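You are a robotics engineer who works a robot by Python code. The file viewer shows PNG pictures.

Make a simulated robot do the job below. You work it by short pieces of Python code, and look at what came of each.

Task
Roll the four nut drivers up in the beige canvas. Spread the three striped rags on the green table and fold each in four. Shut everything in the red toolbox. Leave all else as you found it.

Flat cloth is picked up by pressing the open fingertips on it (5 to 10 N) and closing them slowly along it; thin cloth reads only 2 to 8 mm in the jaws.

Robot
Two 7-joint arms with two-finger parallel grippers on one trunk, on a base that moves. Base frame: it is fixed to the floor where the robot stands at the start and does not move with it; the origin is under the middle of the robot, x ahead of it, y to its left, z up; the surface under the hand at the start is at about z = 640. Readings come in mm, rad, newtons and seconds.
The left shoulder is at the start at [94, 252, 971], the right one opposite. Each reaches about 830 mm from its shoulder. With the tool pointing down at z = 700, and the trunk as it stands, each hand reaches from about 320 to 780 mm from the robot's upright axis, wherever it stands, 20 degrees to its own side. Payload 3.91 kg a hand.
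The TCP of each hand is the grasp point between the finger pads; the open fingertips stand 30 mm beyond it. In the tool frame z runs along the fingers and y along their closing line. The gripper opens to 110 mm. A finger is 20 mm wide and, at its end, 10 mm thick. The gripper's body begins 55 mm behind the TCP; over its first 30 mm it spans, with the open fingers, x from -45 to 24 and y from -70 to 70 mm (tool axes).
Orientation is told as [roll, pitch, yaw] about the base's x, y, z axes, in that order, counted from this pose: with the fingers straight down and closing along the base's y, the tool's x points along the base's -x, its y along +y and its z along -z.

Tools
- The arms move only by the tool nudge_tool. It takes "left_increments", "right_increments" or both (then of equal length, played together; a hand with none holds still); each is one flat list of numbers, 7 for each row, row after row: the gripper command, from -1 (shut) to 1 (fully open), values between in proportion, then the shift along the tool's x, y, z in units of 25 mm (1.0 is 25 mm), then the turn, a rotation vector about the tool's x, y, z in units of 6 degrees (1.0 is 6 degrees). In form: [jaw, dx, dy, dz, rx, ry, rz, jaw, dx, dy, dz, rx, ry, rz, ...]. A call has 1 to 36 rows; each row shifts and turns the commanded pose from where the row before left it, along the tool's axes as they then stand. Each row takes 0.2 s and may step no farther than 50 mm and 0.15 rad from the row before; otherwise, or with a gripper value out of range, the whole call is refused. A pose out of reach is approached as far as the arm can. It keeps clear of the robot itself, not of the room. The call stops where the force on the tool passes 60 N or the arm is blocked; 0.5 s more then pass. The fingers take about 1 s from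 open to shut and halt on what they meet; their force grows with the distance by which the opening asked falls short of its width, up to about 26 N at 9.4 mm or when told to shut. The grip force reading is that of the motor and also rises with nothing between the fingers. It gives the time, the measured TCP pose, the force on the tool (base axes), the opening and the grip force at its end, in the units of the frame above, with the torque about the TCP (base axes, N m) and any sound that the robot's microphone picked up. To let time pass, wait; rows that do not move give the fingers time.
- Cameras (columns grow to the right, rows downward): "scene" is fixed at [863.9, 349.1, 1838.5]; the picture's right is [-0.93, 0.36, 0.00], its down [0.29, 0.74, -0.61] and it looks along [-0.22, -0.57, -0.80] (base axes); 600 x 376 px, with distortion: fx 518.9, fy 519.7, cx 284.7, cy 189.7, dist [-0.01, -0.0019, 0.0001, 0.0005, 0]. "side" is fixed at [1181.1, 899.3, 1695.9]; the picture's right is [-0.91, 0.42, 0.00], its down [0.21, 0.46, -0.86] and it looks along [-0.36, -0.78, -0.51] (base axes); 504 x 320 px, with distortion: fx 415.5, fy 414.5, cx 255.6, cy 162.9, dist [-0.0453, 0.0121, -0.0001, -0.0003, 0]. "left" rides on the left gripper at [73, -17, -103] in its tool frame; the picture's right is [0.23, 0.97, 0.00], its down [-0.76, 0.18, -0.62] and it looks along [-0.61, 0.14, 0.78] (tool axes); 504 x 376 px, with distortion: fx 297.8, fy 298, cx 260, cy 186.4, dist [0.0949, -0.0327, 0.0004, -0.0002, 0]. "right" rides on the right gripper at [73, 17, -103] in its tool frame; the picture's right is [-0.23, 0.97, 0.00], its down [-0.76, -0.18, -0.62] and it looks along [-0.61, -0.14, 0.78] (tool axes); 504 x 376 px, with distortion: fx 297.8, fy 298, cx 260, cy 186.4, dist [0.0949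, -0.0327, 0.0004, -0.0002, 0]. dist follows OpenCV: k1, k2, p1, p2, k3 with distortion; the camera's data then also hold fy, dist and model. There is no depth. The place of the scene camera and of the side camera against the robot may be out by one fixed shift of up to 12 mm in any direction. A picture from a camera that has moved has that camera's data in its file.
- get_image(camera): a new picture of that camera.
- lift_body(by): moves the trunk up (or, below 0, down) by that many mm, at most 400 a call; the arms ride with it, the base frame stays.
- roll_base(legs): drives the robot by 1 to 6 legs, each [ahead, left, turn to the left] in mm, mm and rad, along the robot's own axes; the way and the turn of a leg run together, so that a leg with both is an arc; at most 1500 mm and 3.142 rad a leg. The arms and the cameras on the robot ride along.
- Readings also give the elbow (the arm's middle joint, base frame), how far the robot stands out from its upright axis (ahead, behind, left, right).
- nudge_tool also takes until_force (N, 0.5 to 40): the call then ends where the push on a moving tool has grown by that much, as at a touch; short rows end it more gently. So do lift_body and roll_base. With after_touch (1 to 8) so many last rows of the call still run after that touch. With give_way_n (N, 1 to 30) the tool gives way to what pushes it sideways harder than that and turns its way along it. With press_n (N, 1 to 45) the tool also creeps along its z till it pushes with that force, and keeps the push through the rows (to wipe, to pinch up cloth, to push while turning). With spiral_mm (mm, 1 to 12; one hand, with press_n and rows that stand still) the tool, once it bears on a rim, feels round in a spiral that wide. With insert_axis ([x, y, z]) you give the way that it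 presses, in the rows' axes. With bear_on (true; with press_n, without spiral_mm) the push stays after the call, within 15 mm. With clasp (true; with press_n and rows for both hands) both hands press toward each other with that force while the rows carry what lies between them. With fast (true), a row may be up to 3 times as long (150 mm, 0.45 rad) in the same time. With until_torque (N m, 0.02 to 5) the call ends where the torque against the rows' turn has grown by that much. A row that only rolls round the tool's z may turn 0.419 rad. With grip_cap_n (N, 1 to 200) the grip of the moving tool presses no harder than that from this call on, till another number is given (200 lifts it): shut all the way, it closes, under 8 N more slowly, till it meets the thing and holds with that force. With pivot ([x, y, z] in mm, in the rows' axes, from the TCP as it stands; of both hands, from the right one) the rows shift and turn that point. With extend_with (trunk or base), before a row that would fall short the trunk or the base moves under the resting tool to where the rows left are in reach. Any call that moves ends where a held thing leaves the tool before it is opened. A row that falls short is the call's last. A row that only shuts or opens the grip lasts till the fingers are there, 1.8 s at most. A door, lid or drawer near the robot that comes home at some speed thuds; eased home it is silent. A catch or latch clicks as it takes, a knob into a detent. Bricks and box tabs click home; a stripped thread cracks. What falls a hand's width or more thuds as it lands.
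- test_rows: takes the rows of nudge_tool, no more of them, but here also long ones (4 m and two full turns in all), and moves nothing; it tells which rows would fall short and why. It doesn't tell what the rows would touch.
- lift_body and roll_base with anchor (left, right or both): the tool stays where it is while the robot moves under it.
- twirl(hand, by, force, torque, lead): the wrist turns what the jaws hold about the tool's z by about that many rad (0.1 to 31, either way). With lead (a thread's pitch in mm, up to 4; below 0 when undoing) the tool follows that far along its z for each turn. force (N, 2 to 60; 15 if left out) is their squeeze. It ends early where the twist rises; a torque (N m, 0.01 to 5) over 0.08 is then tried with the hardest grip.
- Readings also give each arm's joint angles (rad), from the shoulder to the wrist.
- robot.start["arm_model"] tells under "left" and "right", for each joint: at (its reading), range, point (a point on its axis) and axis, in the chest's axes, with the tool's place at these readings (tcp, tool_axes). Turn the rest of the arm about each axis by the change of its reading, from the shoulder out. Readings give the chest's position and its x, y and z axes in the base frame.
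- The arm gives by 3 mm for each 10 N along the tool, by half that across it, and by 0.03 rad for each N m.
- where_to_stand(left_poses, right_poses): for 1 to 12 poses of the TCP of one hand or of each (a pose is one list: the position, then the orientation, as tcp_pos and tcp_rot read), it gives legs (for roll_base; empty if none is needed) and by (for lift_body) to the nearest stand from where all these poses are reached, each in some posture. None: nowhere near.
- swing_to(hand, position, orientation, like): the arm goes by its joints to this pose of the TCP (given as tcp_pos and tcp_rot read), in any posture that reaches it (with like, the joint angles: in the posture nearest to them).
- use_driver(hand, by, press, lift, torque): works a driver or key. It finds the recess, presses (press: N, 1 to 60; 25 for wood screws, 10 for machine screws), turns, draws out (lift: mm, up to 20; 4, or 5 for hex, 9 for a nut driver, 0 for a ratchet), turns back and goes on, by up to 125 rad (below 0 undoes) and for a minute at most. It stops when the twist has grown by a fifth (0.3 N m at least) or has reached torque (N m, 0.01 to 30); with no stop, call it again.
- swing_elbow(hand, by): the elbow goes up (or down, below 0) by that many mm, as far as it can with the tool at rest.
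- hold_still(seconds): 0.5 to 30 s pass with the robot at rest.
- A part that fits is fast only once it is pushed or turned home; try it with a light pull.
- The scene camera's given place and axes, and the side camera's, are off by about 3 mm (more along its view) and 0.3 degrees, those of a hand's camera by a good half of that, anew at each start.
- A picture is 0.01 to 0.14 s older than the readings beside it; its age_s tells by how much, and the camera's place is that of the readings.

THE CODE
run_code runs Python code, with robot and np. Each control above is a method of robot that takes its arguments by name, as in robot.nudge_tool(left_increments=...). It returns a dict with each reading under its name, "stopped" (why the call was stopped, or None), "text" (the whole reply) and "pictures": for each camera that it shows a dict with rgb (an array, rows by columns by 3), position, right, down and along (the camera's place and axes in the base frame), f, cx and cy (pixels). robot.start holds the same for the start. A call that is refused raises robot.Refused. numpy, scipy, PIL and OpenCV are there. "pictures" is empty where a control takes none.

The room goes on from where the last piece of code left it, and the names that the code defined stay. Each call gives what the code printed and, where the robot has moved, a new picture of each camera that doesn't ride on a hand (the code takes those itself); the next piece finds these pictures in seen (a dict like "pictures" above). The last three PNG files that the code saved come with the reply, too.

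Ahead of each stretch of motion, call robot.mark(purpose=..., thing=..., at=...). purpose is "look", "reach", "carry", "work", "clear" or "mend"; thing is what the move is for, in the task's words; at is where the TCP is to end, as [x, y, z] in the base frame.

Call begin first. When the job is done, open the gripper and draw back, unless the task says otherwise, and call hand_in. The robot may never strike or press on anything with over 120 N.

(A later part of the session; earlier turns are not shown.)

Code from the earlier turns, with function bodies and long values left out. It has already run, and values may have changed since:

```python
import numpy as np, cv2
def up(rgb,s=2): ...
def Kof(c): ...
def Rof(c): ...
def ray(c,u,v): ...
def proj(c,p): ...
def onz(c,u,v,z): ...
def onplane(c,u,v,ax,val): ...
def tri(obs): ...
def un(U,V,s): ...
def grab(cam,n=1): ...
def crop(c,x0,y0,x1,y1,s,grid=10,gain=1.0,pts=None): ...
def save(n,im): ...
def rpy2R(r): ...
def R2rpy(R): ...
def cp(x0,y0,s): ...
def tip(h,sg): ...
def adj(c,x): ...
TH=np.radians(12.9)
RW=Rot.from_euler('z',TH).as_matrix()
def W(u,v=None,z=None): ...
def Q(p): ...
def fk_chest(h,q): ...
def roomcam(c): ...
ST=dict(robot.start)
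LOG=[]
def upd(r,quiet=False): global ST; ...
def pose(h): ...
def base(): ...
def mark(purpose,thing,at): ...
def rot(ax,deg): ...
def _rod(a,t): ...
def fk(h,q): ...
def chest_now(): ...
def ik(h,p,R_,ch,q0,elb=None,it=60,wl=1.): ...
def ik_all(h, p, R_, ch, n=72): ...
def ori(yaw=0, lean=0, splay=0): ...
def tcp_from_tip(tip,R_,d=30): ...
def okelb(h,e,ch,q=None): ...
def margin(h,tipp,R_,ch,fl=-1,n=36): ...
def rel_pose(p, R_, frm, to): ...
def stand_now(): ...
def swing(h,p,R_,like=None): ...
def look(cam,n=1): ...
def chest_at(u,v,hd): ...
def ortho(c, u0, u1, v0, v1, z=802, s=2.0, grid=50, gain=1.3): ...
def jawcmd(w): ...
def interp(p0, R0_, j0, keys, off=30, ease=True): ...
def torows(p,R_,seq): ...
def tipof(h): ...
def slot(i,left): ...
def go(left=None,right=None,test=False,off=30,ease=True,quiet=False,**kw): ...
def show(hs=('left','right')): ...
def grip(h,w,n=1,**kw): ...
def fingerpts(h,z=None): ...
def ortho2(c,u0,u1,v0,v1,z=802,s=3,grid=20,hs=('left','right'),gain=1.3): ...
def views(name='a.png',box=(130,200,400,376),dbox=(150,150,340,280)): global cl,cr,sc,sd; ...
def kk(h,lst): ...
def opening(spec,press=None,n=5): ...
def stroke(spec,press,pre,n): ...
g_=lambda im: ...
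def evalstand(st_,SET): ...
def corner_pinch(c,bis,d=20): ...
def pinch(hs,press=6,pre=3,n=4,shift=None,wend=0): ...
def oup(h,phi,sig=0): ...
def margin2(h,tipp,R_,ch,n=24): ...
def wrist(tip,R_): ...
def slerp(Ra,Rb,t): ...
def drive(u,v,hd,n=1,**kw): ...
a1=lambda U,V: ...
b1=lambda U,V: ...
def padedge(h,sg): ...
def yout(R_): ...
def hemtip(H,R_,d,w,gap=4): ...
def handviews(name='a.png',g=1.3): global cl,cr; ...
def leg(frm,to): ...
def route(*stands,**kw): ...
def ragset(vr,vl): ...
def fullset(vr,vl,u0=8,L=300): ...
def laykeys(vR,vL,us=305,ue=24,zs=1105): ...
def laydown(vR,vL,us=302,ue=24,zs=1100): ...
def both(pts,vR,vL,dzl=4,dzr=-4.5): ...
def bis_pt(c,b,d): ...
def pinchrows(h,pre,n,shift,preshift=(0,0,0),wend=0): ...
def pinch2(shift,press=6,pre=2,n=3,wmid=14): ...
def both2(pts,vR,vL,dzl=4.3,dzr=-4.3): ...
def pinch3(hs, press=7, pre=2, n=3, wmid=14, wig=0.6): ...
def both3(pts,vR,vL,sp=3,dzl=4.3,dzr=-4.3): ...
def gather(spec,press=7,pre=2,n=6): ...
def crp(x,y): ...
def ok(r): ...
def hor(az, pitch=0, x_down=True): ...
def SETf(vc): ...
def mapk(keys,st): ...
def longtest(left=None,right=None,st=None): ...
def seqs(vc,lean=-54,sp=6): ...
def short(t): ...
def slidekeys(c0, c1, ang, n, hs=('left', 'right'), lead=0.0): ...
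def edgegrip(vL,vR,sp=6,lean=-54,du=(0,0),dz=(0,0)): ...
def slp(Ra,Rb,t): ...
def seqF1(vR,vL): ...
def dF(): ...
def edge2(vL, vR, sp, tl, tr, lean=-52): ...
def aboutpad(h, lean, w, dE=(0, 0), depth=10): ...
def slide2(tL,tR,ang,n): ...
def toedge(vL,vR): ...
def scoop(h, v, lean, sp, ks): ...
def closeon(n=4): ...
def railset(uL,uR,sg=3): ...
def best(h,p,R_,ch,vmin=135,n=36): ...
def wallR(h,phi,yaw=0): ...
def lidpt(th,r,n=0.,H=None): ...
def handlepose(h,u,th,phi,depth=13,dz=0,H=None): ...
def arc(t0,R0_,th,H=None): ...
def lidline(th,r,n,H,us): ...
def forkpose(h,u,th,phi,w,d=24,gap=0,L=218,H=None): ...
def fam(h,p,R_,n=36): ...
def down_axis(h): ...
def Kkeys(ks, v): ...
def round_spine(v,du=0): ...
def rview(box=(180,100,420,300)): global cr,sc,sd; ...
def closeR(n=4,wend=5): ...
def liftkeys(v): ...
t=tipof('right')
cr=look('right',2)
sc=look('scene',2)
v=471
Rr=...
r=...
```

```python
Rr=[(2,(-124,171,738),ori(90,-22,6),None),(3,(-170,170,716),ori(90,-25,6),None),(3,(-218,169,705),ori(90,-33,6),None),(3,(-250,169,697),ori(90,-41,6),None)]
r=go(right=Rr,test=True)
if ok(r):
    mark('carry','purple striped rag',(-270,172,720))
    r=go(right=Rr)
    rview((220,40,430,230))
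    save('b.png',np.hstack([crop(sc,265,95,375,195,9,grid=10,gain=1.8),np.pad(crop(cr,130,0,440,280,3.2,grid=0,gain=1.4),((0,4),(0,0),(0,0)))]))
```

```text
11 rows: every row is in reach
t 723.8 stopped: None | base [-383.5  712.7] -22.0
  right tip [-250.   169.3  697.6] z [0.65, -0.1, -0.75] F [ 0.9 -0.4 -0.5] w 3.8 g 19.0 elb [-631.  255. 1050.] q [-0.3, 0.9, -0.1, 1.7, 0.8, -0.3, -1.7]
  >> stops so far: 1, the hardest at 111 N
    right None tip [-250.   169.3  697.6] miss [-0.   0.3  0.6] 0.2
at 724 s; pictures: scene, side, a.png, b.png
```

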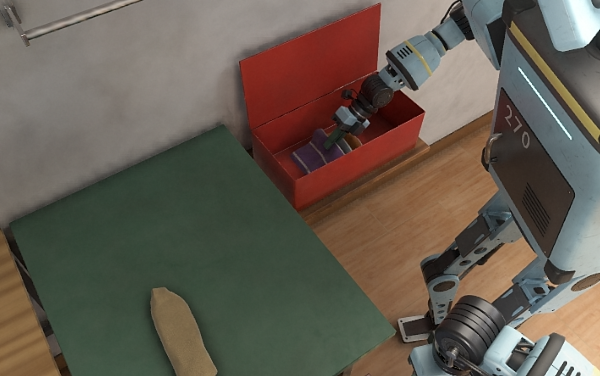

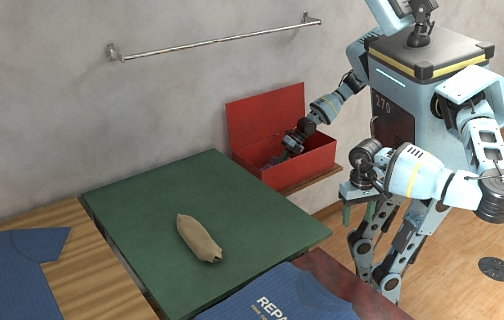

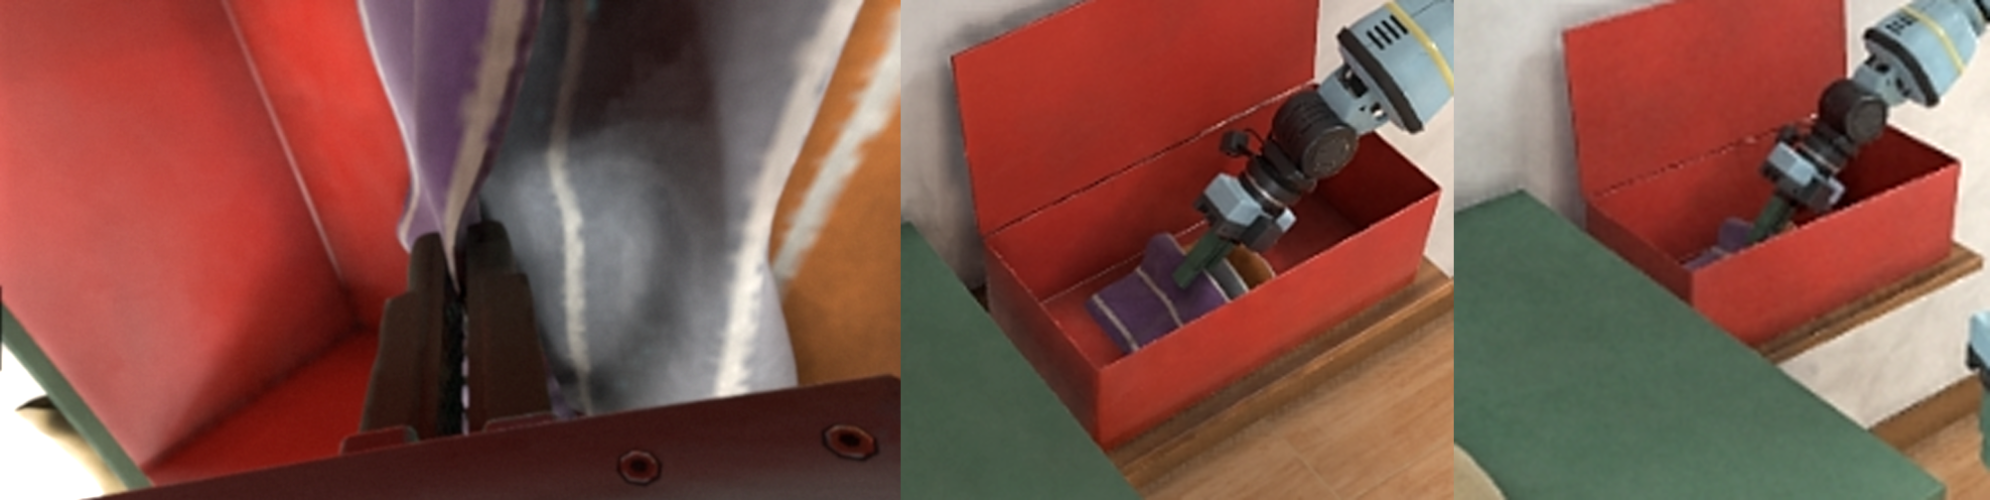

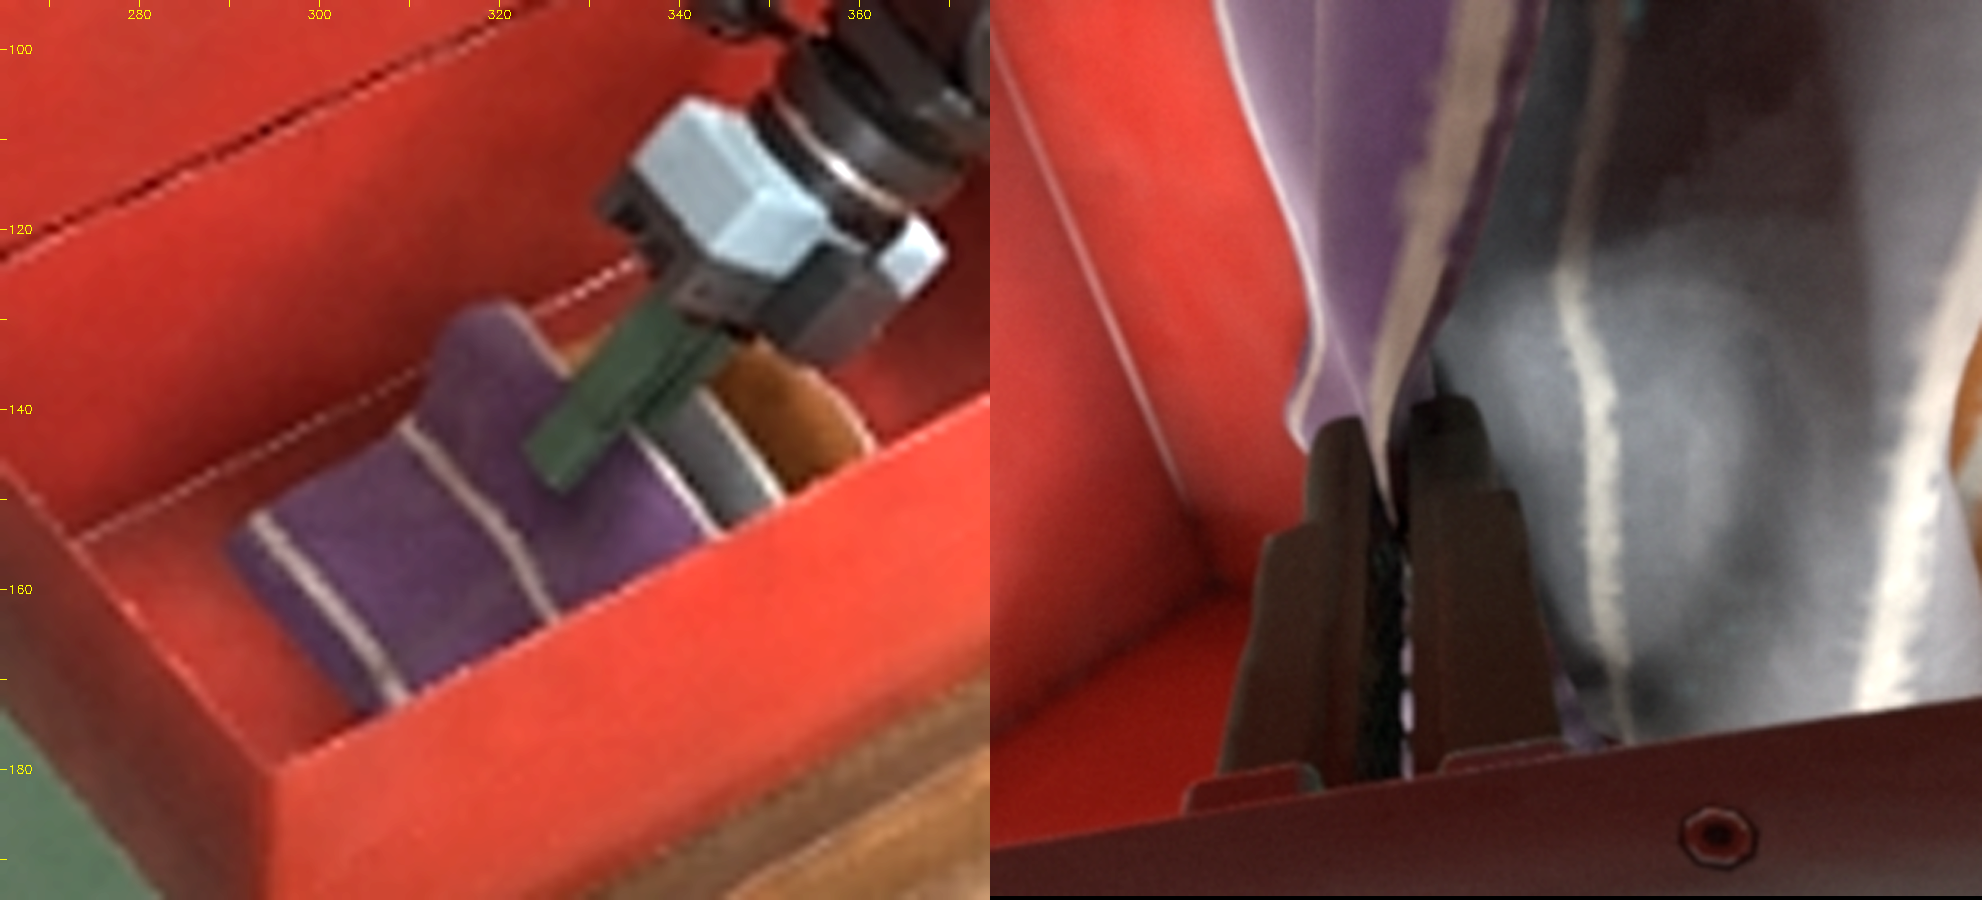

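```python
Rr=[(1,(-254,169,693),ori(90,-42,6),0),(3,(-266,169,704),ori(90,-39,6),28),(3,(-270,170,762),ori(90,-30,6),30)]
r=go(right=Rr,test=True)
if ok(r):
    mark('clear','purple striped rag',(-285,173,788))
    r=go(right=Rr)
    rview((220,40,430,230))
    save('b.png',np.hstack([ortho2(sc,-400,-100,50,290,657,3.2,hs=(),gain=1.6),ortho2(cr,-400,-100,50,290,653,3.2,hs=(),gain=1.2)]))
```

```text
7 rows: every row is in reach
t 725.9 stopped: None | base [-383.5  712.7] -22.0
  right tip [-269.8  169.3  761.6] z [0.5, -0.1, -0.86] F [ 0.8 -0.6 -1. ] w 31.0 g 0.0 elb [-650.  238. 1092.] q [-0.5, 1.0, 0.1, 2.0, 0.8, -0.6, -1.6]
  >> stops so far: 1, the hardest at 111 N
    right None tip [-269.8  169.3  761.6] miss [ 0.1 -0.7 -0.4] 0.1
at 726 s; pictures: scene, side, a.png, b.png
```

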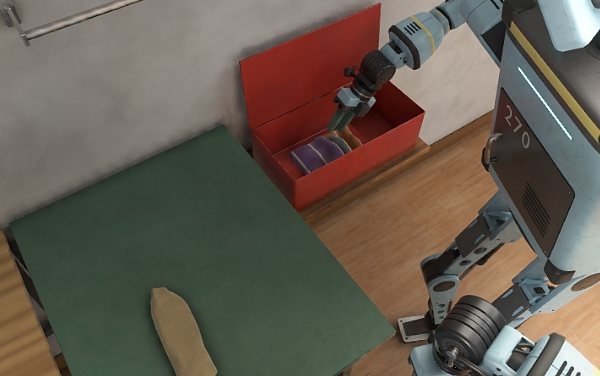

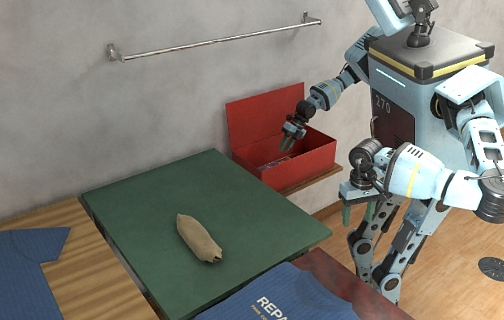

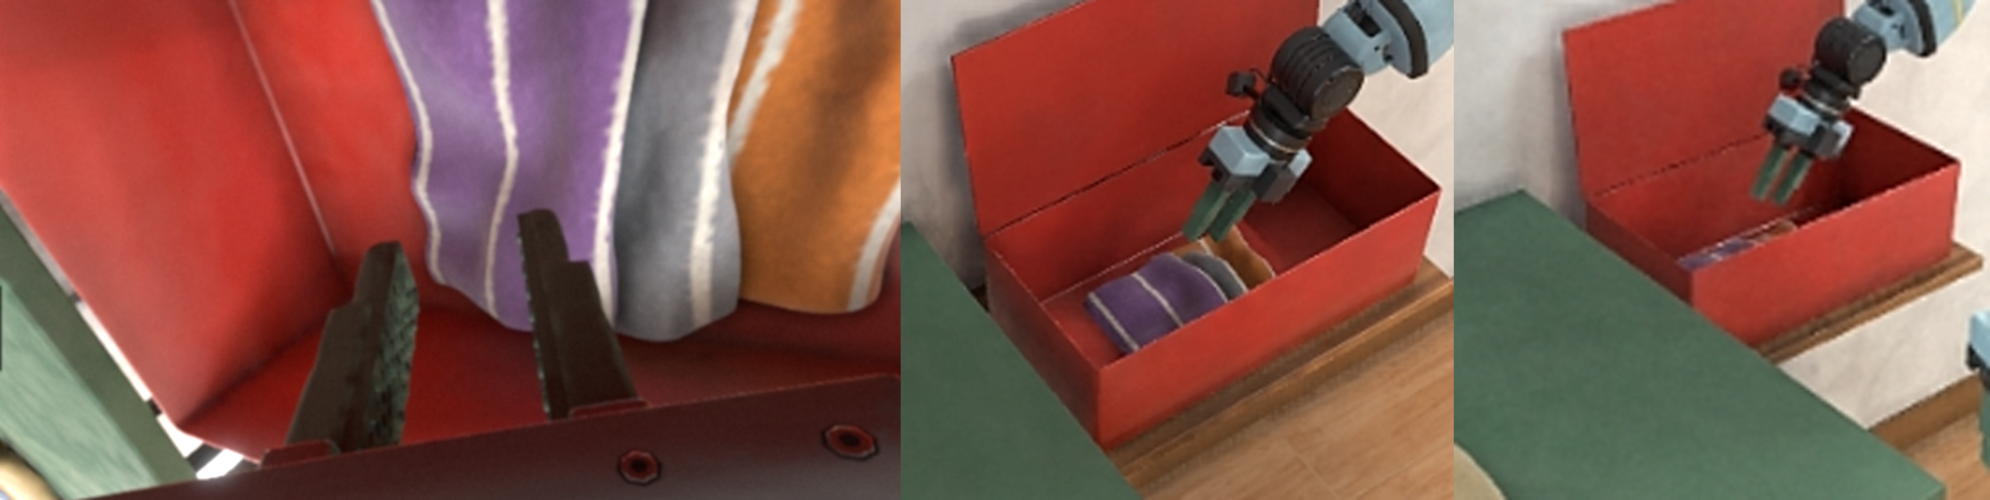

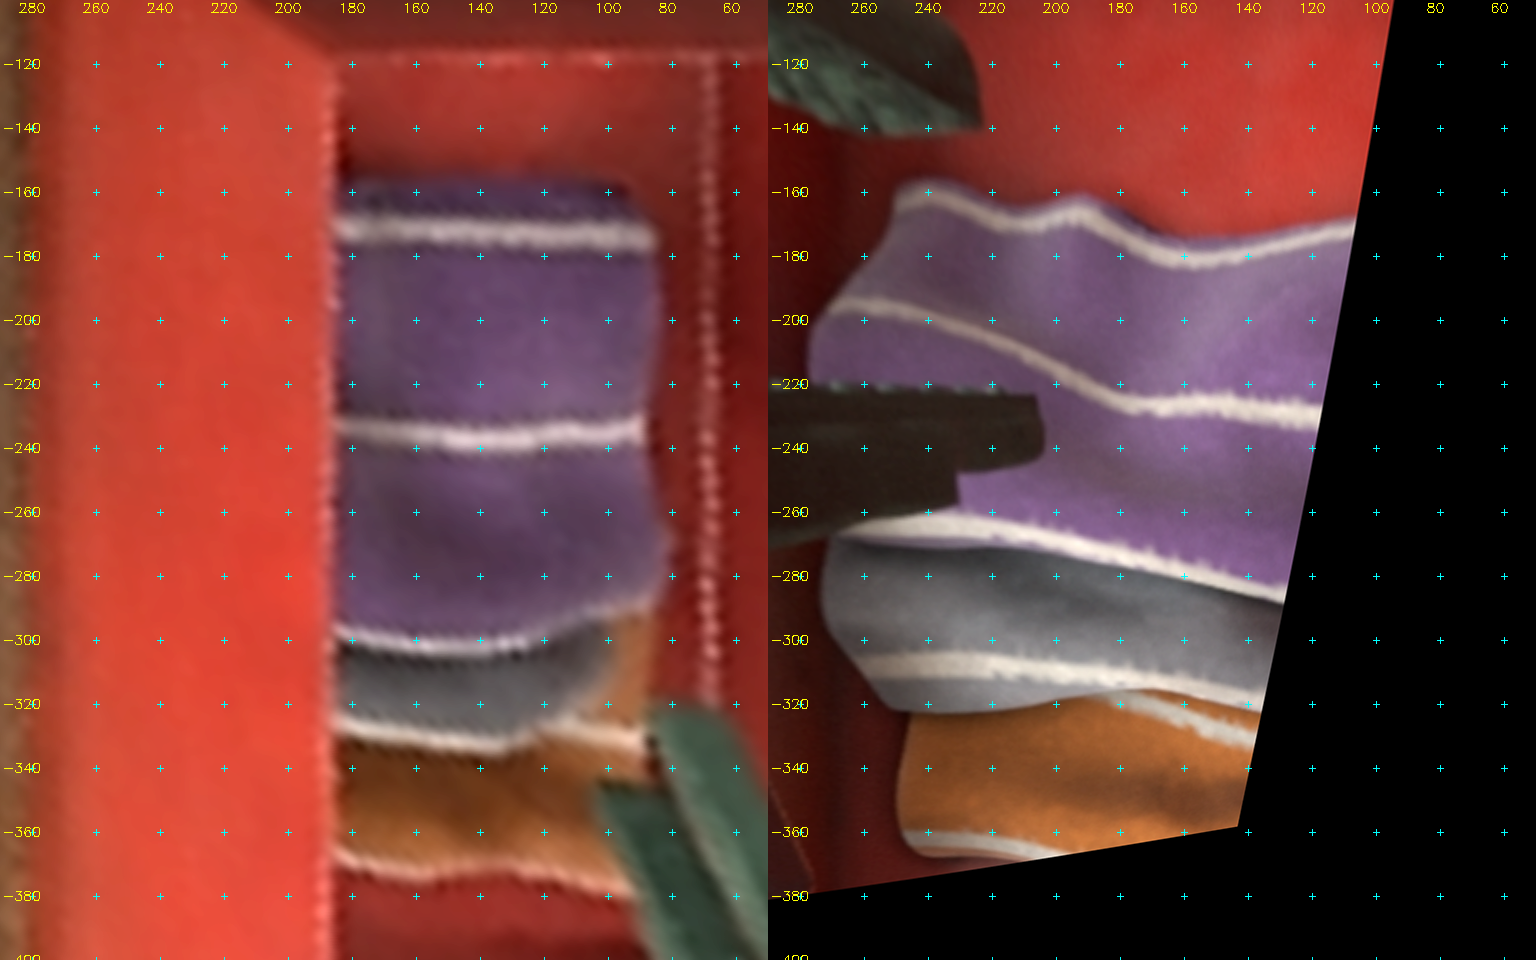

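```python
for i,r in enumerate(LOG):
    if 'left_tcp_pos' in r and 'right_tcp_pos' in r:
        pl,pr=Q(r['left_tcp_pos']),Q(r['right_tcp_pos'])
        Rl=RW.T@rpy2R(r['left_tcp_rot']); Rr_=RW.T@rpy2R(r['right_tcp_rot'])
        tl,tr=pl+30*Rl[:,2],pr+30*Rr_[:,2]
        if 180<np.linalg.norm(tl-tr)<225 and tl[2]<900 and tl[0]>150 and abs(Rl[2,2])>.85 and r['time_s']<330:
            x,y,a=r['robot x, y, heading']
            print(i,r['time_s'],tl.round(),tr.round(),r['left_grip_width'],r['right_grip_width'],Rl[:,1].round(2),Rl[:,2].round(2),Rr_[:,2].round(2),Q([x,y,0])[:2].round(),round(np.degrees(a-TH)))
sc,sd=look('scene',8),look('side',8)
save('a.png',np.hstack([crop(sc,135,275,235,376,8,grid=10,gain=1.4),np.pad(crop(sd,165,205,235,272,12,grid=10,gain=1.4),((0,4),(0,0),(0,0)))]))
```

```text
28 62.7 [166. 602. 853.] [166. 396. 845.] 1.1 1.9 [ 0.7 -0.7 -0.1] [-0.2 -0.  -1. ] [-0.2 -0.  -1. ] [-257.  724.] -12
29 64.9 [225. 601. 848.] [225. 393. 841.] 1.1 1.9 [ 0.7 -0.7 -0.2] [-0.3  0.  -1. ] [-0.3 -0.  -1. ] [-257.  724.] -12
30 66.1 [244. 596. 868.] [244. 387. 859.] 1.1 1.9 [ 0.7 -0.7 -0.2] [-0.3 -0.  -1. ] [-0.3  0.  -1. ] [-257.  724.] -12
31 69.1 [222. 588. 809.] [224. 379. 800.] 1.1 1.9 [ 1.  -0.  -0.2] [-0.2 -0.2 -0.9] [-0.3  0.2 -0.9] [-257.  724.] -12
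32 70.4 [235. 588. 813.] [231. 379. 802.] 27.8 15.4 [ 1.  -0.  -0.2] [-0.2 -0.2 -0.9] [-0.3  0.2 -0.9] [-257.  724.] -12
33 71.5 [245. 593. 847.] [240. 375. 837.] 28.5 18.2 [ 1.  -0.  -0.2] [-0.2 -0.2 -0.9] [-0.3  0.2 -0.9] [-257.  724.] -12
38 80.9 [262. 562. 806.] [176. 356. 799.] 37.4 39.4 [ 0.5 -0.9  0. ] [ 0. -0. -1.] [ 0.  0. -1.] [-257.  724.] -12
39 107.0 [263. 562. 806.] [175. 360. 798.] 1.9 2.2 [ 0.5 -0.9  0. ] [-0. -0. -1.] [-0.  0. -1.] [-257.  724.] -12
43 113.6 [165. 566. 872.] [180. 364. 805.] 1.9 2.1 [ 0.9 -0.5 -0. ] [-0.  0. -1.] [-0.  0. -1.] [-257.  724.] -12
44 115.1 [165. 566. 873.] [186. 393. 803.] 1.9 2.1 [ 0.9 -0.5 -0. ] [-0.  0. -1.] [-0. -0. -1.] [-257.  724.] -12
51 129.6 [333. 595. 805.] [314. 373. 796.] 0.0 1.8 [ 0.7 -0.7  0. ] [ 0. -0. -1.] [ 0.  0. -1.] [-193.  695.] -15
52 131.3 [330. 594. 813.] [314. 372. 796.] 40.5 1.8 [ 0.7 -0.7  0. ] [ 0. -0. -1.] [ 0.  0. -1.] [-193.  695.] -15
53 132.1 [326. 587. 807.] [314. 372. 796.] 44.5 1.8 [ 0.7 -0.7 -0. ] [-0.  0. -1.] [ 0.  0. -1.] [-193.  695.] -15
54 140.9 [326. 584. 805.] [314. 373. 796.] 6.4 1.8 [ 0.7 -0.7  0. ] [ 0. -0. -1.] [ 0.  0. -1.] [-193.  695.] -15
55 142.2 [327. 581. 805.] [314. 373. 796.] 2.1 1.8 [ 0.7 -0.7  0. ] [ 0. -0. -1.] [ 0.  0. -1.] [-193.  695.] -15
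58 152.0 [151. 598. 851.] [131. 379. 843.] 97.6 98.2 [ 1.  -0.1  0. ] [ 0.  0. -1.] [-0. -0. -1.] [-193.  695.] -15
59 153.2 [156. 591. 808.] [136. 384. 798.] 83.5 88.3 [ 1.  -0.1  0. ] [ 0.  0. -1.] [ 0. -0. -1.] [-193.  695.] -15
60 154.4 [156. 590. 807.] [136. 386. 798.] 36.8 37.8 [ 1.  -0.1 -0. ] [-0. -0. -1.] [ 0. -0. -1.] [-193.  695.] -15
61 155.8 [156. 588. 807.] [137. 388. 798.] 14.6 14.2 [ 1.  -0.1  0. ] [ 0.  0. -1.] [ 0.  0. -1.] [-193.  695.] -15
62 157.2 [156. 588. 808.] [136. 388. 798.] 5.4 4.5 [ 1.  -0.1  0. ] [ 0.  0. -1.] [ 0.  0. -1.] [-193.  695.] -15
63 158.8 [186. 588. 868.] [165. 388. 859.] 5.0 4.3 [ 1.  -0.1  0.1] [ 0.1  0.  -1. ] [ 0.1  0.  -1. ] [-193.  695.] -15
64 162.5 [387. 597. 816.] [368. 397. 807.] 4.8 4.3 [ 1.  -0.1  0.1] [ 0.1 -0.  -1. ] [ 0.1  0.  -1. ] [-193.  695.] -15
65 170.1 [368. 604. 880.] [345. 387. 872.] 49.0 49.3 [ 0.9 -0.1  0.3] [ 0.3  0.  -0.9] [ 0.3  0.  -0.9] [-193.  695.] -15
82 220.2 [291. 696. 835.] [303. 480. 825.] 31.8 32.2 [ 0.6  0.8 -0. ] [ 0. -0. -1.] [-0. -0. -1.] [-275.  633.] -8
83 221.3 [296. 697. 809.] [309. 477. 799.] 31.8 32.2 [0.6 0.8 0. ] [ 0.  0. -1.] [ 0.  0. -1.] [-275.  633.] -8
84 222.1 [295. 697. 805.] [309. 477. 797.] 31.8 32.2 [0.6 0.8 0. ] [ 0.  0. -1.] [ 0.  0. -1.] [-275.  633.] -8
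85 223.9 [286. 686. 805.] [297. 488. 797.] 2.6 1.8 [0.6 0.8 0. ] [ 0.  0. -1.] [ 0. -0. -1.] [-275.  633.] -8
86 226.1 [156. 680. 899.] [165. 485. 889.] 2.4 1.0 [1.  0.  0.1] [ 0.1  0.  -1. ] [ 0.1  0.  -1. ] [-275.  633.] -8
87 228.2 [156. 680. 899.] [258. 554. 801.] 2.4 35.0 [1.  0.  0.1] [ 0.1  0.  -1. ] [ 0.  0. -1.] [-275.  633.] -8
88 230.4 [156. 680. 898.] [245. 555. 797.] 2.4 0.0 [ 1.  -0.   0.1] [ 0.1  0.  -1. ] [ 0.  0. -1.] [-275.  633.] -8
89 232.8 [156. 680. 899.] [257. 536. 822.] 2.4 47.5 [ 1.  -0.   0.1] [ 0.1  0.  -1. ] [-0. -0. -1.] [-275.  633.] -8
90 233.8 [156. 680. 899.] [245. 535. 800.] 2.4 47.5 [ 1.  -0.   0.1] [ 0.1  0.  -1. ] [ 0.  0. -1.] [-275.  633.] -8
91 240.6 [156. 681. 899.] [237. 524. 797.] 2.4 6.6 [ 1.  -0.   0.1] [ 0.1  0.  -1. ] [ 0.  0. -1.] [-275.  633.] -8
92 243.3 [156. 680. 899.] [166. 473. 885.] 2.4 2.6 [ 1.  -0.   0.1] [ 0.1  0.  -1. ] [ 0.1 -0.  -1. ] [-275.  633.] -8
107 282.3 [242. 689. 808.] [243. 478. 798.] 47.8 47.8 [ 1.   0.  -0.1] [-0.1 -0.1 -1. ] [-0.1  0.1 -1. ] [-275.  633.] -8
108 284.6 [265. 692. 805.] [265. 473. 797.] 2.6 7.0 [ 1.  0. -0.] [-0. -0. -1.] [-0.  0. -1.] [-275.  633.] -8
at 726 s; pictures: a.png
```

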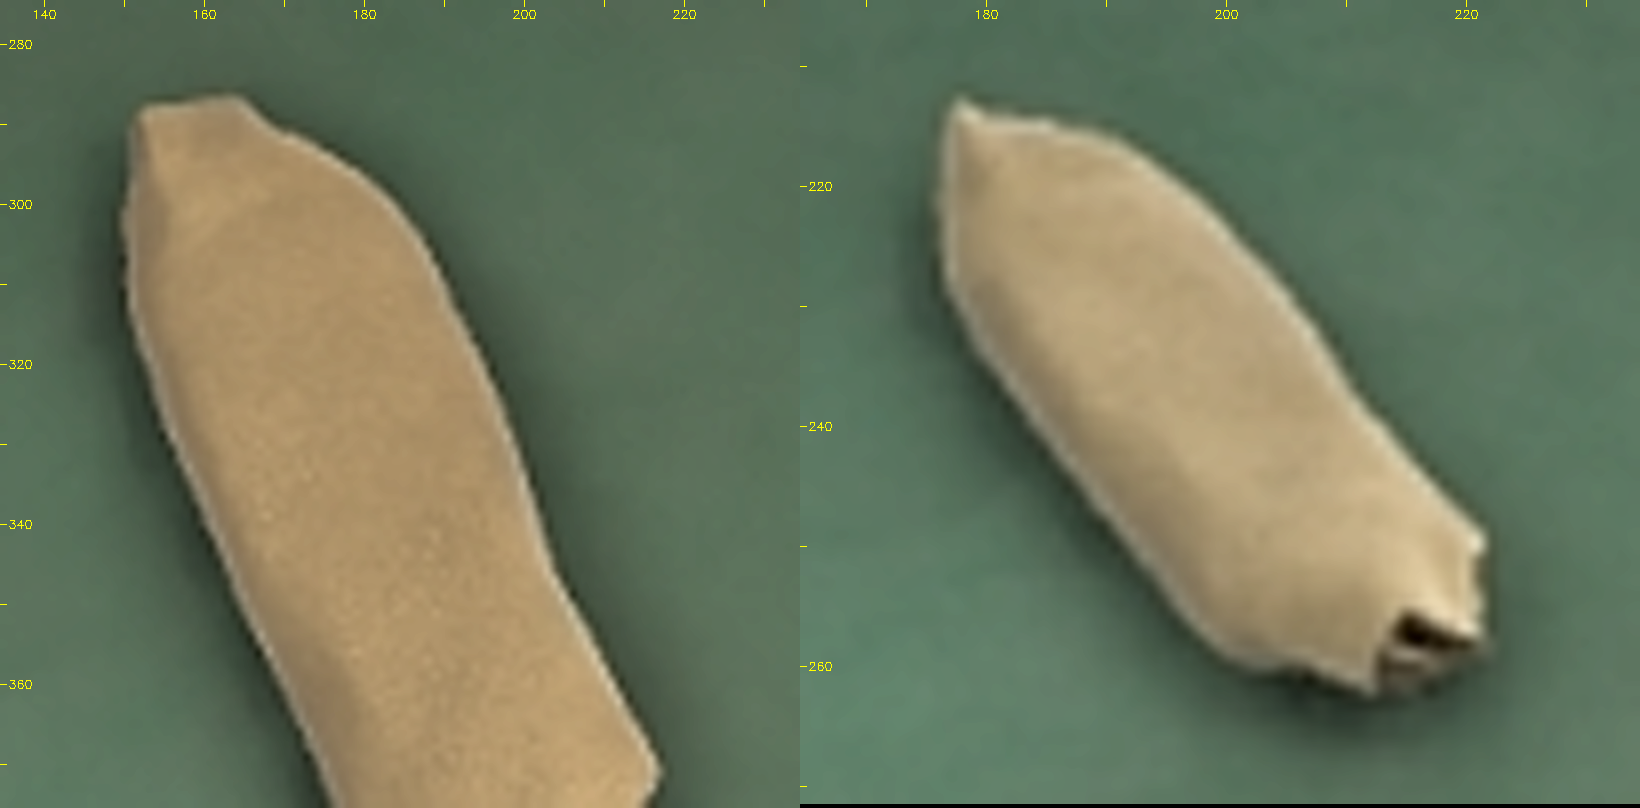

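```python
RL_,RR_=ori(-95.4,0,0),ori(84.6,0,0)
for st in [(-205,590,-8),(-195,590,-8),(-200,620,-11),(-190,600,-9)]:
    print(st,short(longtest(left=[(1,(330,600,900),RL_,80),(1,(387,600,868),RL_,80),(1,(387,598,807),RL_,80)],right=[(1,(310,395,890),RR_,80),(1,(368,394,860),RR_,80),(1,(368,396,798),RR_,80)],st=st)))
ch=chest_now(); print(ch)
for st in [(-265,620,-90),(-265,650,-90),(-265,680,-90)]:
    ch=chest_at(*st)
    print(st,[(round(m,2),e.round().tolist()) for q,m,e in [best('left',(-165,170,z),ori(-180,0,0),ch) for z in(868,680)]+[best('right',(-365,170,z),ori(0,0,0),ch) for z in(860,672)]])
```

```text
(-205, 590, -8) every row is in reach
(-195, 590, -8) every row is in reach
(-200, 620, -11) every row is in reach
(-190, 600, -9) every row is in reach
(array([-381.5,  710.8, 1243. ]), array([[ 0.9,  0.4,  0.2],
       [-0.4,  0.9, -0.1],
       [-0.2,  0. ,  1. ]]))
(-265, 620, -90) [(np.float64(0.74), [103.0, 290.0, 1183.0]), (np.float64(0.69), [53.0, 349.0, 1026.0]), (np.float64(0.74), [-632.0, 290.0, 1178.0]), (np.float64(0.67), [-579.0, 350.0, 1023.0])]
(-265, 650, -90) [(np.float64(0.74), [90.0, 316.0, 1183.0]), (np.float64(0.62), [30.0, 356.0, 1050.0]), (np.float64(0.75), [-619.0, 315.0, 1178.0]), (np.float64(0.61), [-556.0, 357.0, 1046.0])]
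(-265, 680, -90) [(np.float64(0.74), [74.0, 341.0, 1182.0]), (np.float64(0.53), [1.0, 380.0, 1054.0]), (np.float64(0.75), [-603.0, 341.0, 1177.0]), (np.float64(0.51), [-524.0, 382.0, 1050.0])]
at 726 s; pictures: scene, side
```

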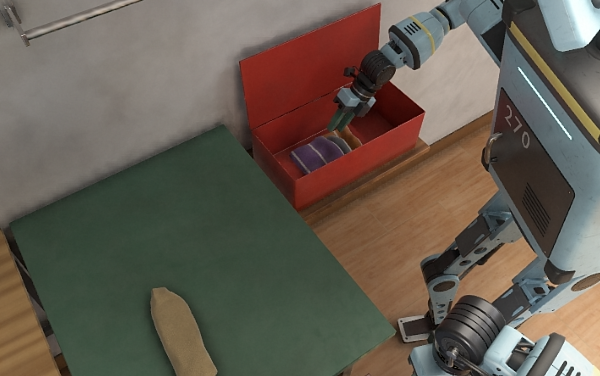

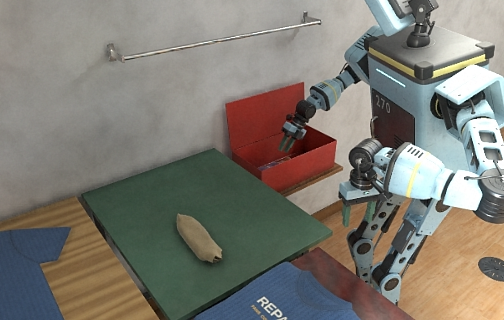

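```python
SR=(-206,598,-9)
pL,RLh=rel_pose(np.array([372,600,882.]),RL_,stand_now(),SR); pR,RRh=rel_pose(np.array([353,394,874.]),RR_,stand_now(),SR); print(pL,pR)
tl,tr=tipof('left'),tipof('right'); Rl0,Rr0=pose('left')[1],pose('right')[1]
L=[(4,tl+(pL-tl)*.25,slp(Rl0,RLh,.25),66),(4,tl+(pL-tl)*.55,slp(Rl0,RLh,.55),72),(7,pL,RLh,80)]
Rr=[(4,(-165,185,822),ori(88,-26,5),40),(4,(-25,250,866),ori(82,-16,3),56),(7,pR,RRh,80)]
r=go(left=L,right=Rr,test=True)
if ok(r):
    mark('reach','beige canvas roll',(353,394,904))
    r=go(left=L,right=Rr)
    r=route(SR)
    sc,sd=look('scene',3),look('side',2)
    views('b.png',box=(100,180,340,376),dbox=(140,140,340,290))
```

```text
[180.1 584.5 882. ] [115.3 388.1 874. ]
15 rows: every row is in reach
t 729.5 stopped: None | base [-383.5  712.7] -22.0
  left tip [180.  584.8 881.7] z [0.0, 0.0, -1.0] F [-0.3 -0.7  0.4] w 79.2 g 0.1 elb [  33.  855. 1122.] q [1.4, 0.2, -1.3, 1.0, 1.1, -1.5, -0.7]
  right tip [114.7 389.2 872.9] z [-0.0, -0.0, -1.0] F [ 0.3 -1.4 -0.6] w 79.7 g 0.1 elb [-192.  363. 1067.] q [1.2, 0.1, -0.7, 1.0, 0.6, -1.7, -1.1]
  >> stops so far: 1, the hardest at 111 N
    left None tip [180.  584.8 881.7] miss [-0.2  0.2 -0.3] 0.2
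    right None tip [114.7 389.2 872.9] miss [-0.5  1.2 -1.1] 0.2
t 731.3 stopped: None | base [-202.7  595.6] -8.8
  left tip [374.5 602.9 882.4] z [0.0, 0.0, -1.0] F [-0.4 -0.7  0.4] w 79.2 g 0.0 elb [ 170.  833. 1122.] q [1.4, 0.2, -1.3, 1.0, 1.1, -1.5, -0.7]
  right tip [356.2 398.1 873.8] z [0.0, -0.0, -1.0] F [ 0.5 -0.9 -0.8] w 79.7 g 0.1 elb [  65.  302. 1067.] q [1.2, 0.1, -0.7, 1.0, 0.6, -1.7, -1.1]
  >> stops so far: 1, the hardest at 111 N
at 731 s; pictures: scene, side, b.png
```

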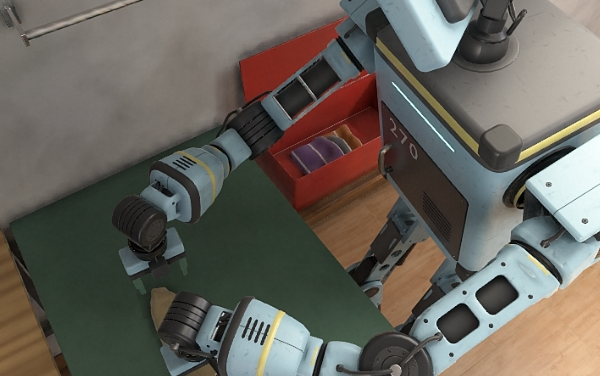

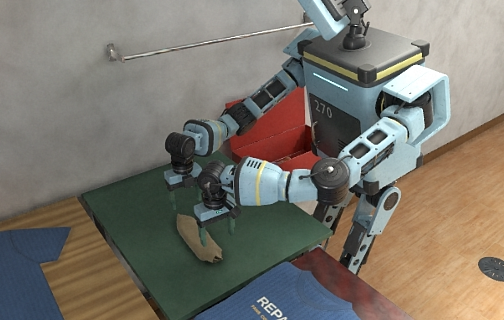

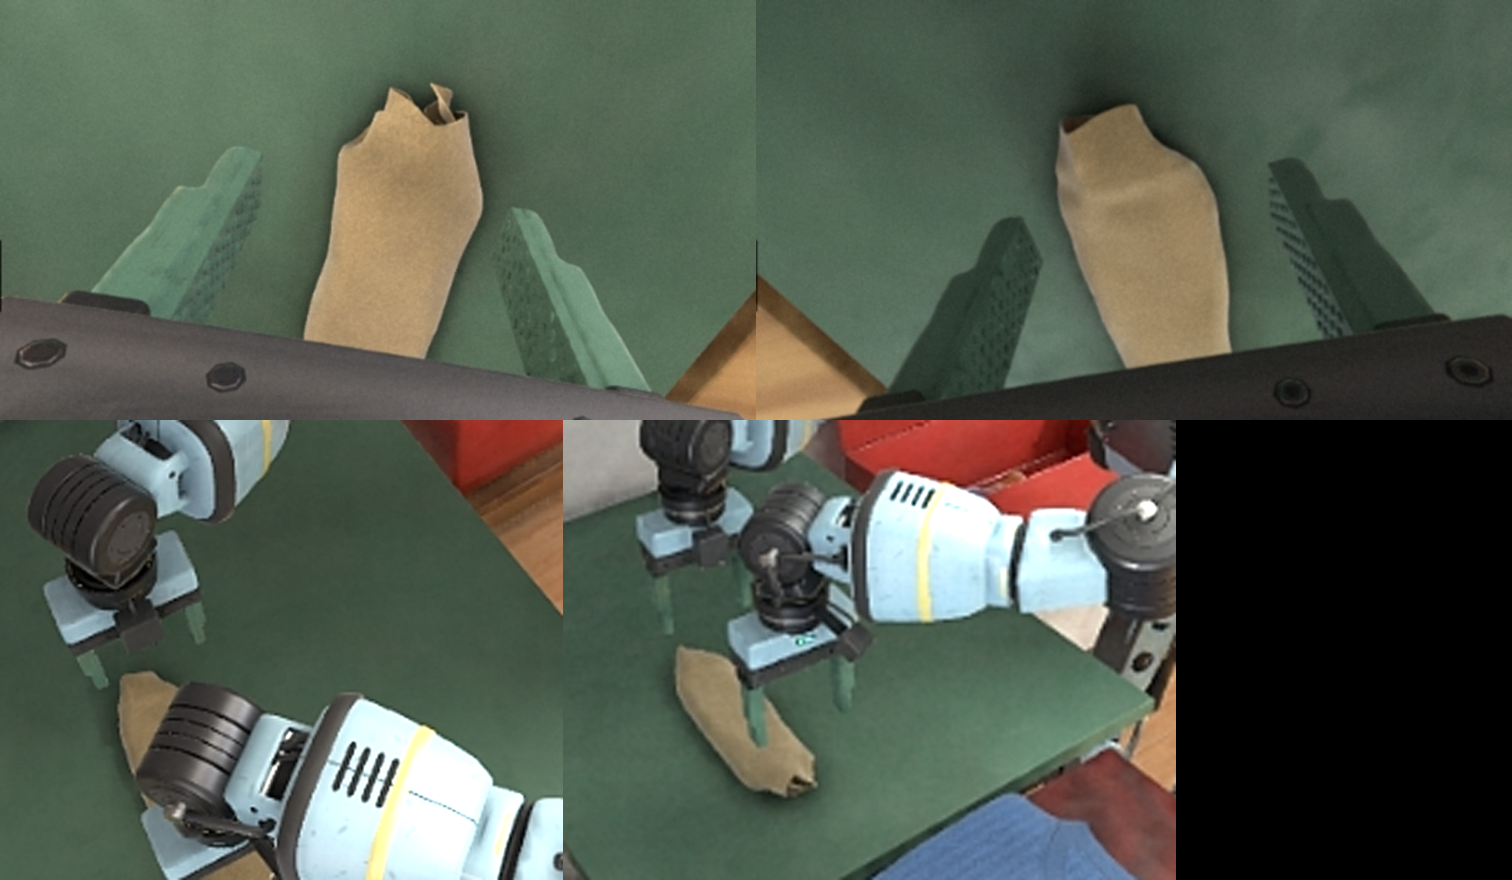

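```python
cl,cr=look('left',4),look('right',4)
ims=[]
for c,v0,v1,z,pt,Rr_ in((cl,520,650,817,(387,597),RL_),(cr,345,475,809,(368,397),RR_)):
    im=ortho2(c,320,450,v0,v1,z,6.5,10,hs=(),gain=1.2)
    for w in(80,5):
        for s in(1,-1):
            f=[np.array([*pt,0])+Rr_@np.array([x,s*y,0]) for x,y in((10,w/2),(10,w/2+10),(-10,w/2+10),(-10,w/2))]
            cv2.polylines(im,[np.array([[(v1-a[1])*6.5,(450-a[0])*6.5] for a in f]).astype(np.int32)],True,(255,0,255),1)
    ims.append(im)
save('a.png',np.hstack(ims))
save('b.png',np.hstack([crop(cl,190,30,350,190,6,grid=10,gain=1.2),crop(cr,180,40,340,200,6,grid=10,gain=1.2)]))
```

```text
at 731 s; pictures: a.png, b.png
```

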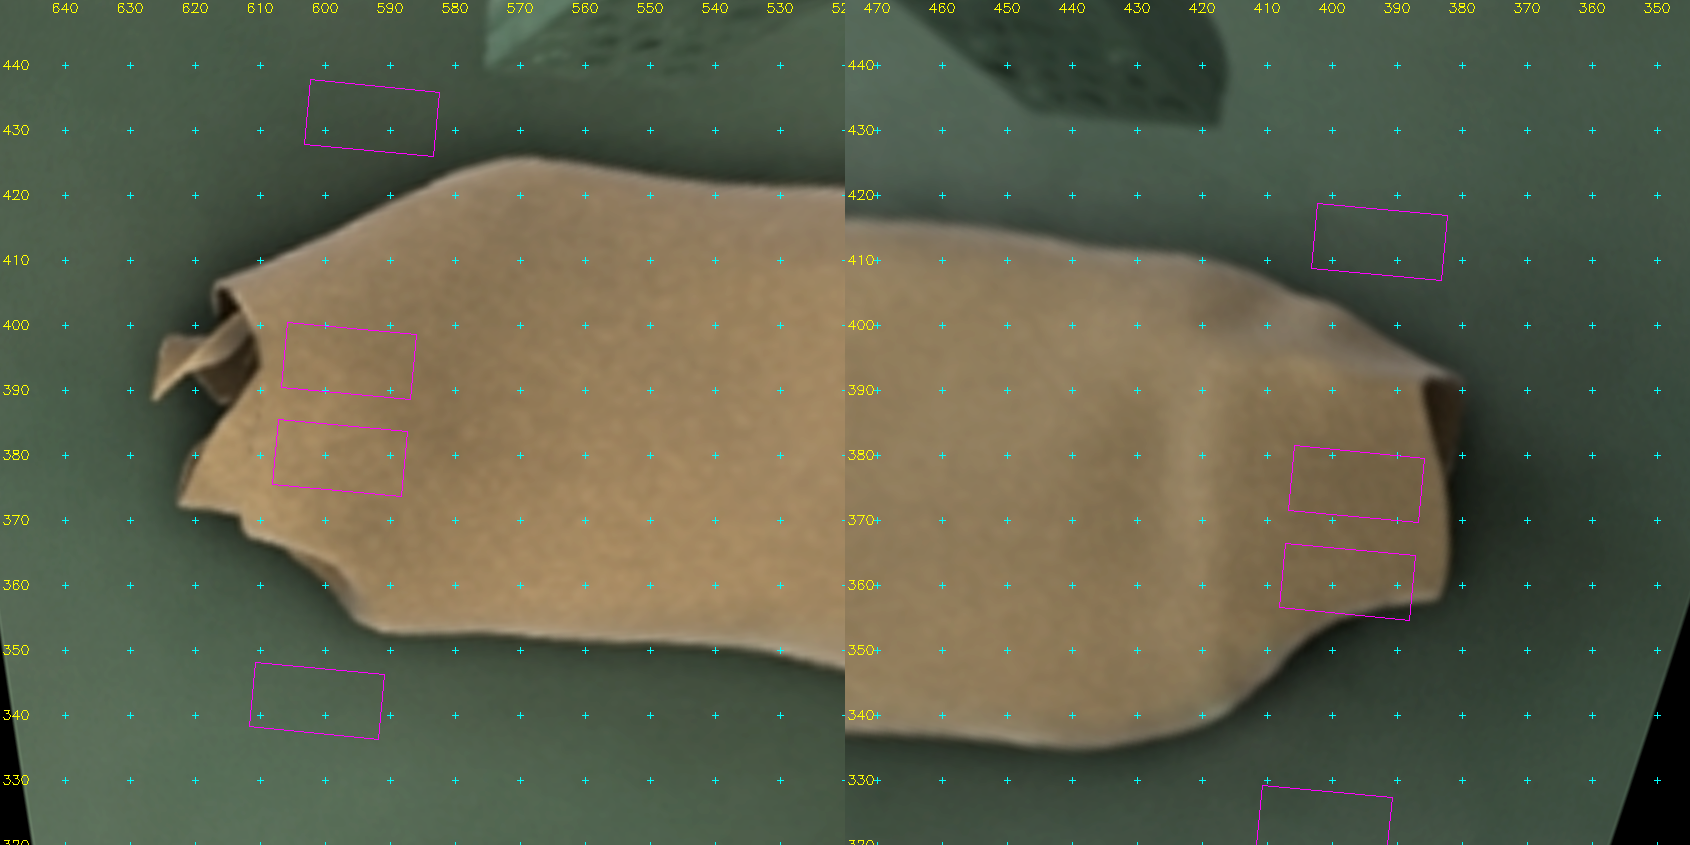

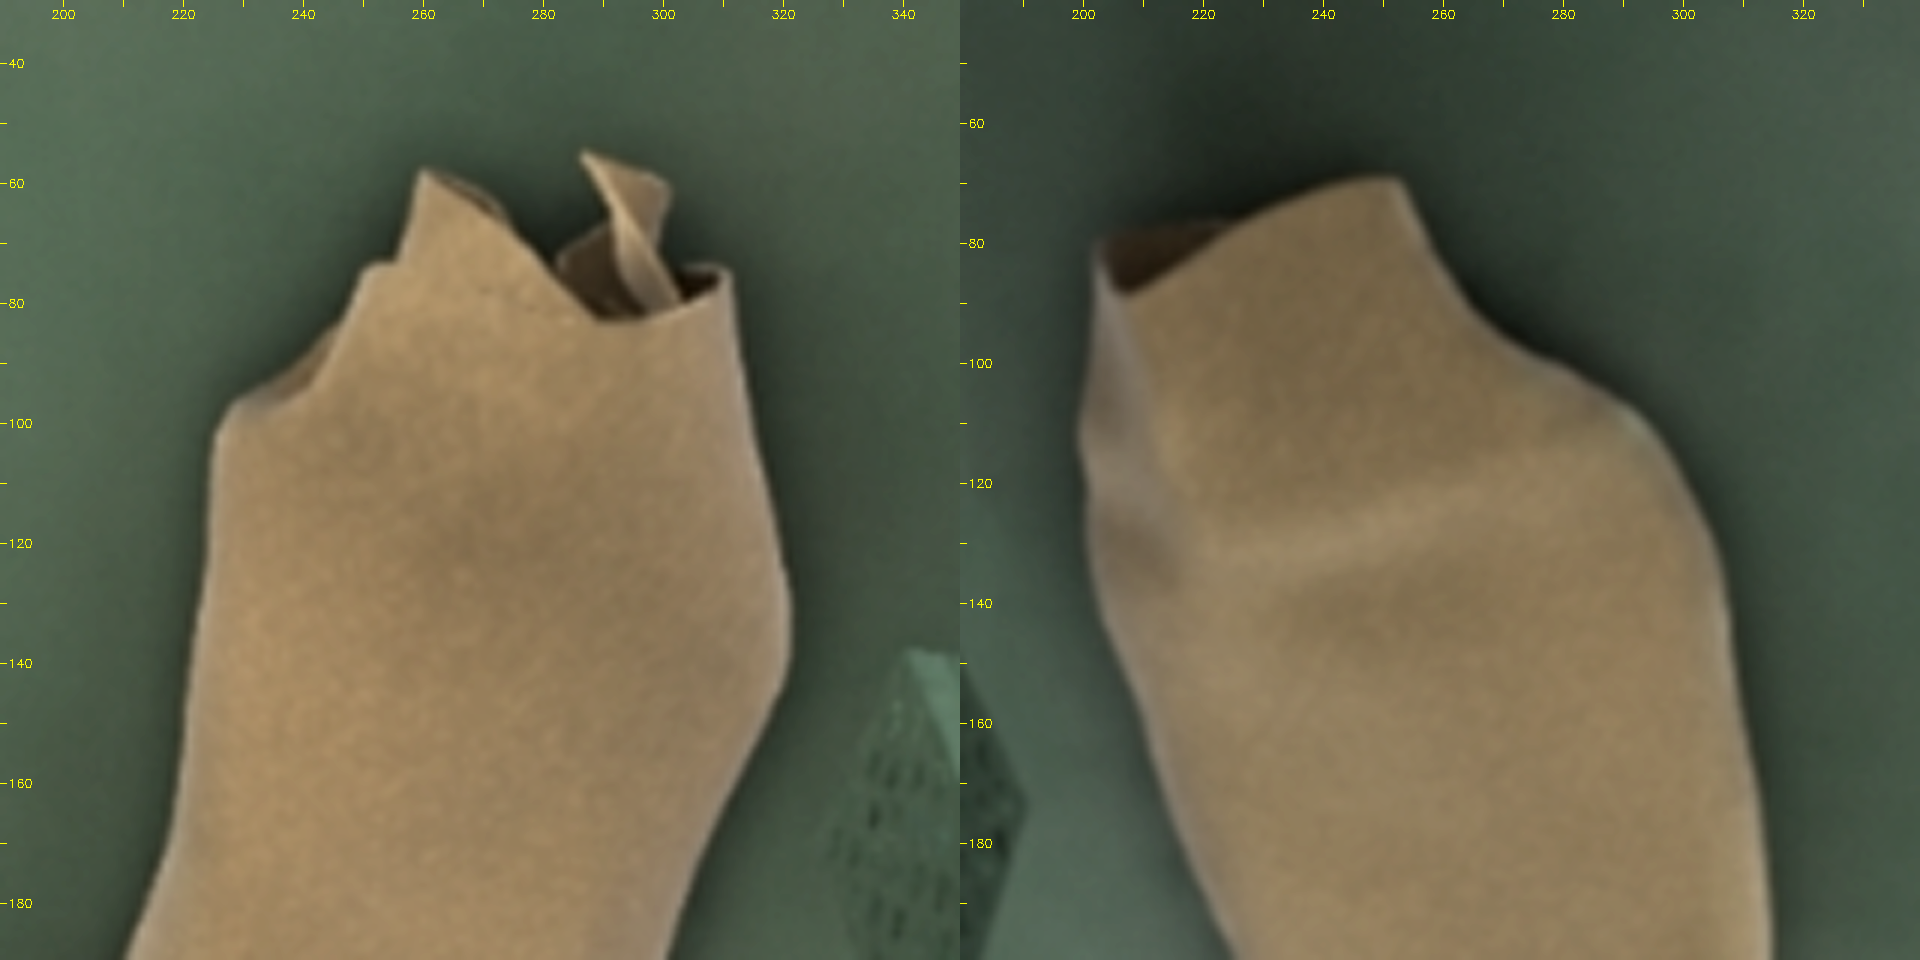

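```python
L=[(3,(386,601,848),RL_,84),(3,(387,600.5,807.8),RL_,82)]
Rr=[(3,(372,394,840),RR_,80),(3,(373,394.5,799),RR_,78)]
r=go(left=L,right=Rr,test=True)
if ok(r):
    mark('reach','beige canvas roll',(387,600,838))
    r=go(left=L,right=Rr)
    if all(abs((np.array(ST[h+'_wrist_force']))[2])<5 for h in('left','right')):
        r=go(left=[(3,(387,599,807.8),RL_,30)],right=[(3,(373,396,799),RR_,30)],grip_cap_n=20)
    handviews('a.png',1.2)
```

```text
6 rows: every row is in reach
t 733.1 stopped: None | base [-199.9  593.4] -8.7
  left tip [388.4 599.9 807.2] z [0.0, 0.0, -1.0] F [-0.2 -0.7  0.3] w 82.2 g 0.2 elb [ 158.  791. 1099.] q [1.3, 0.1, -1.3, 0.7, 1.1, -1.4, -0.9]
  right tip [374.3 393.7 798.1] z [0.0, 0.0, -1.0] F [ 0.8 -0.9 -0.9] w 79.7 g 0.1 elb [  77.  337. 1082.] q [1.2, -0.1, -0.7, 0.5, 0.6, -1.4, -1.2]
  >> stops so far: 1, the hardest at 111 N
    left None tip [388.4 599.9 807.2] miss [ 1.4 -0.6 -0.6] 0.1
    right None tip [374.3 393.7 798.1] miss [ 1.2 -0.8 -0.9] 0.2
t 734.2 stopped: None | base [-199.9  593.4] -8.7
  left tip [387.2 599.2 807.5] z [0.0, 0.0, -1.0] F [-0.5 -0.8  0.3] w 47.4 g 0.0 elb [ 157.  793. 1098.] q [1.3, 0.1, -1.3, 0.7, 1.1, -1.4, -0.9]
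  right tip [373.4 396.3 799.1] z [-0.0, -0.0, -1.0] F [ 0.8 -1.2 -0.8] w 45.3 g 0.1 elb [  76.  338. 1081.] q [1.2, -0.1, -0.7, 0.5, 0.6, -1.5, -1.2]
  >> stops so far: 1, the hardest at 111 N
    left None tip [387.2 599.2 807.5] miss [ 0.2  0.2 -0.3] 0.1
    right None tip [373.4 396.3 799.1] miss [0.4 0.4 0.1] 0.2
at 735 s; pictures: scene, side, a.png
```

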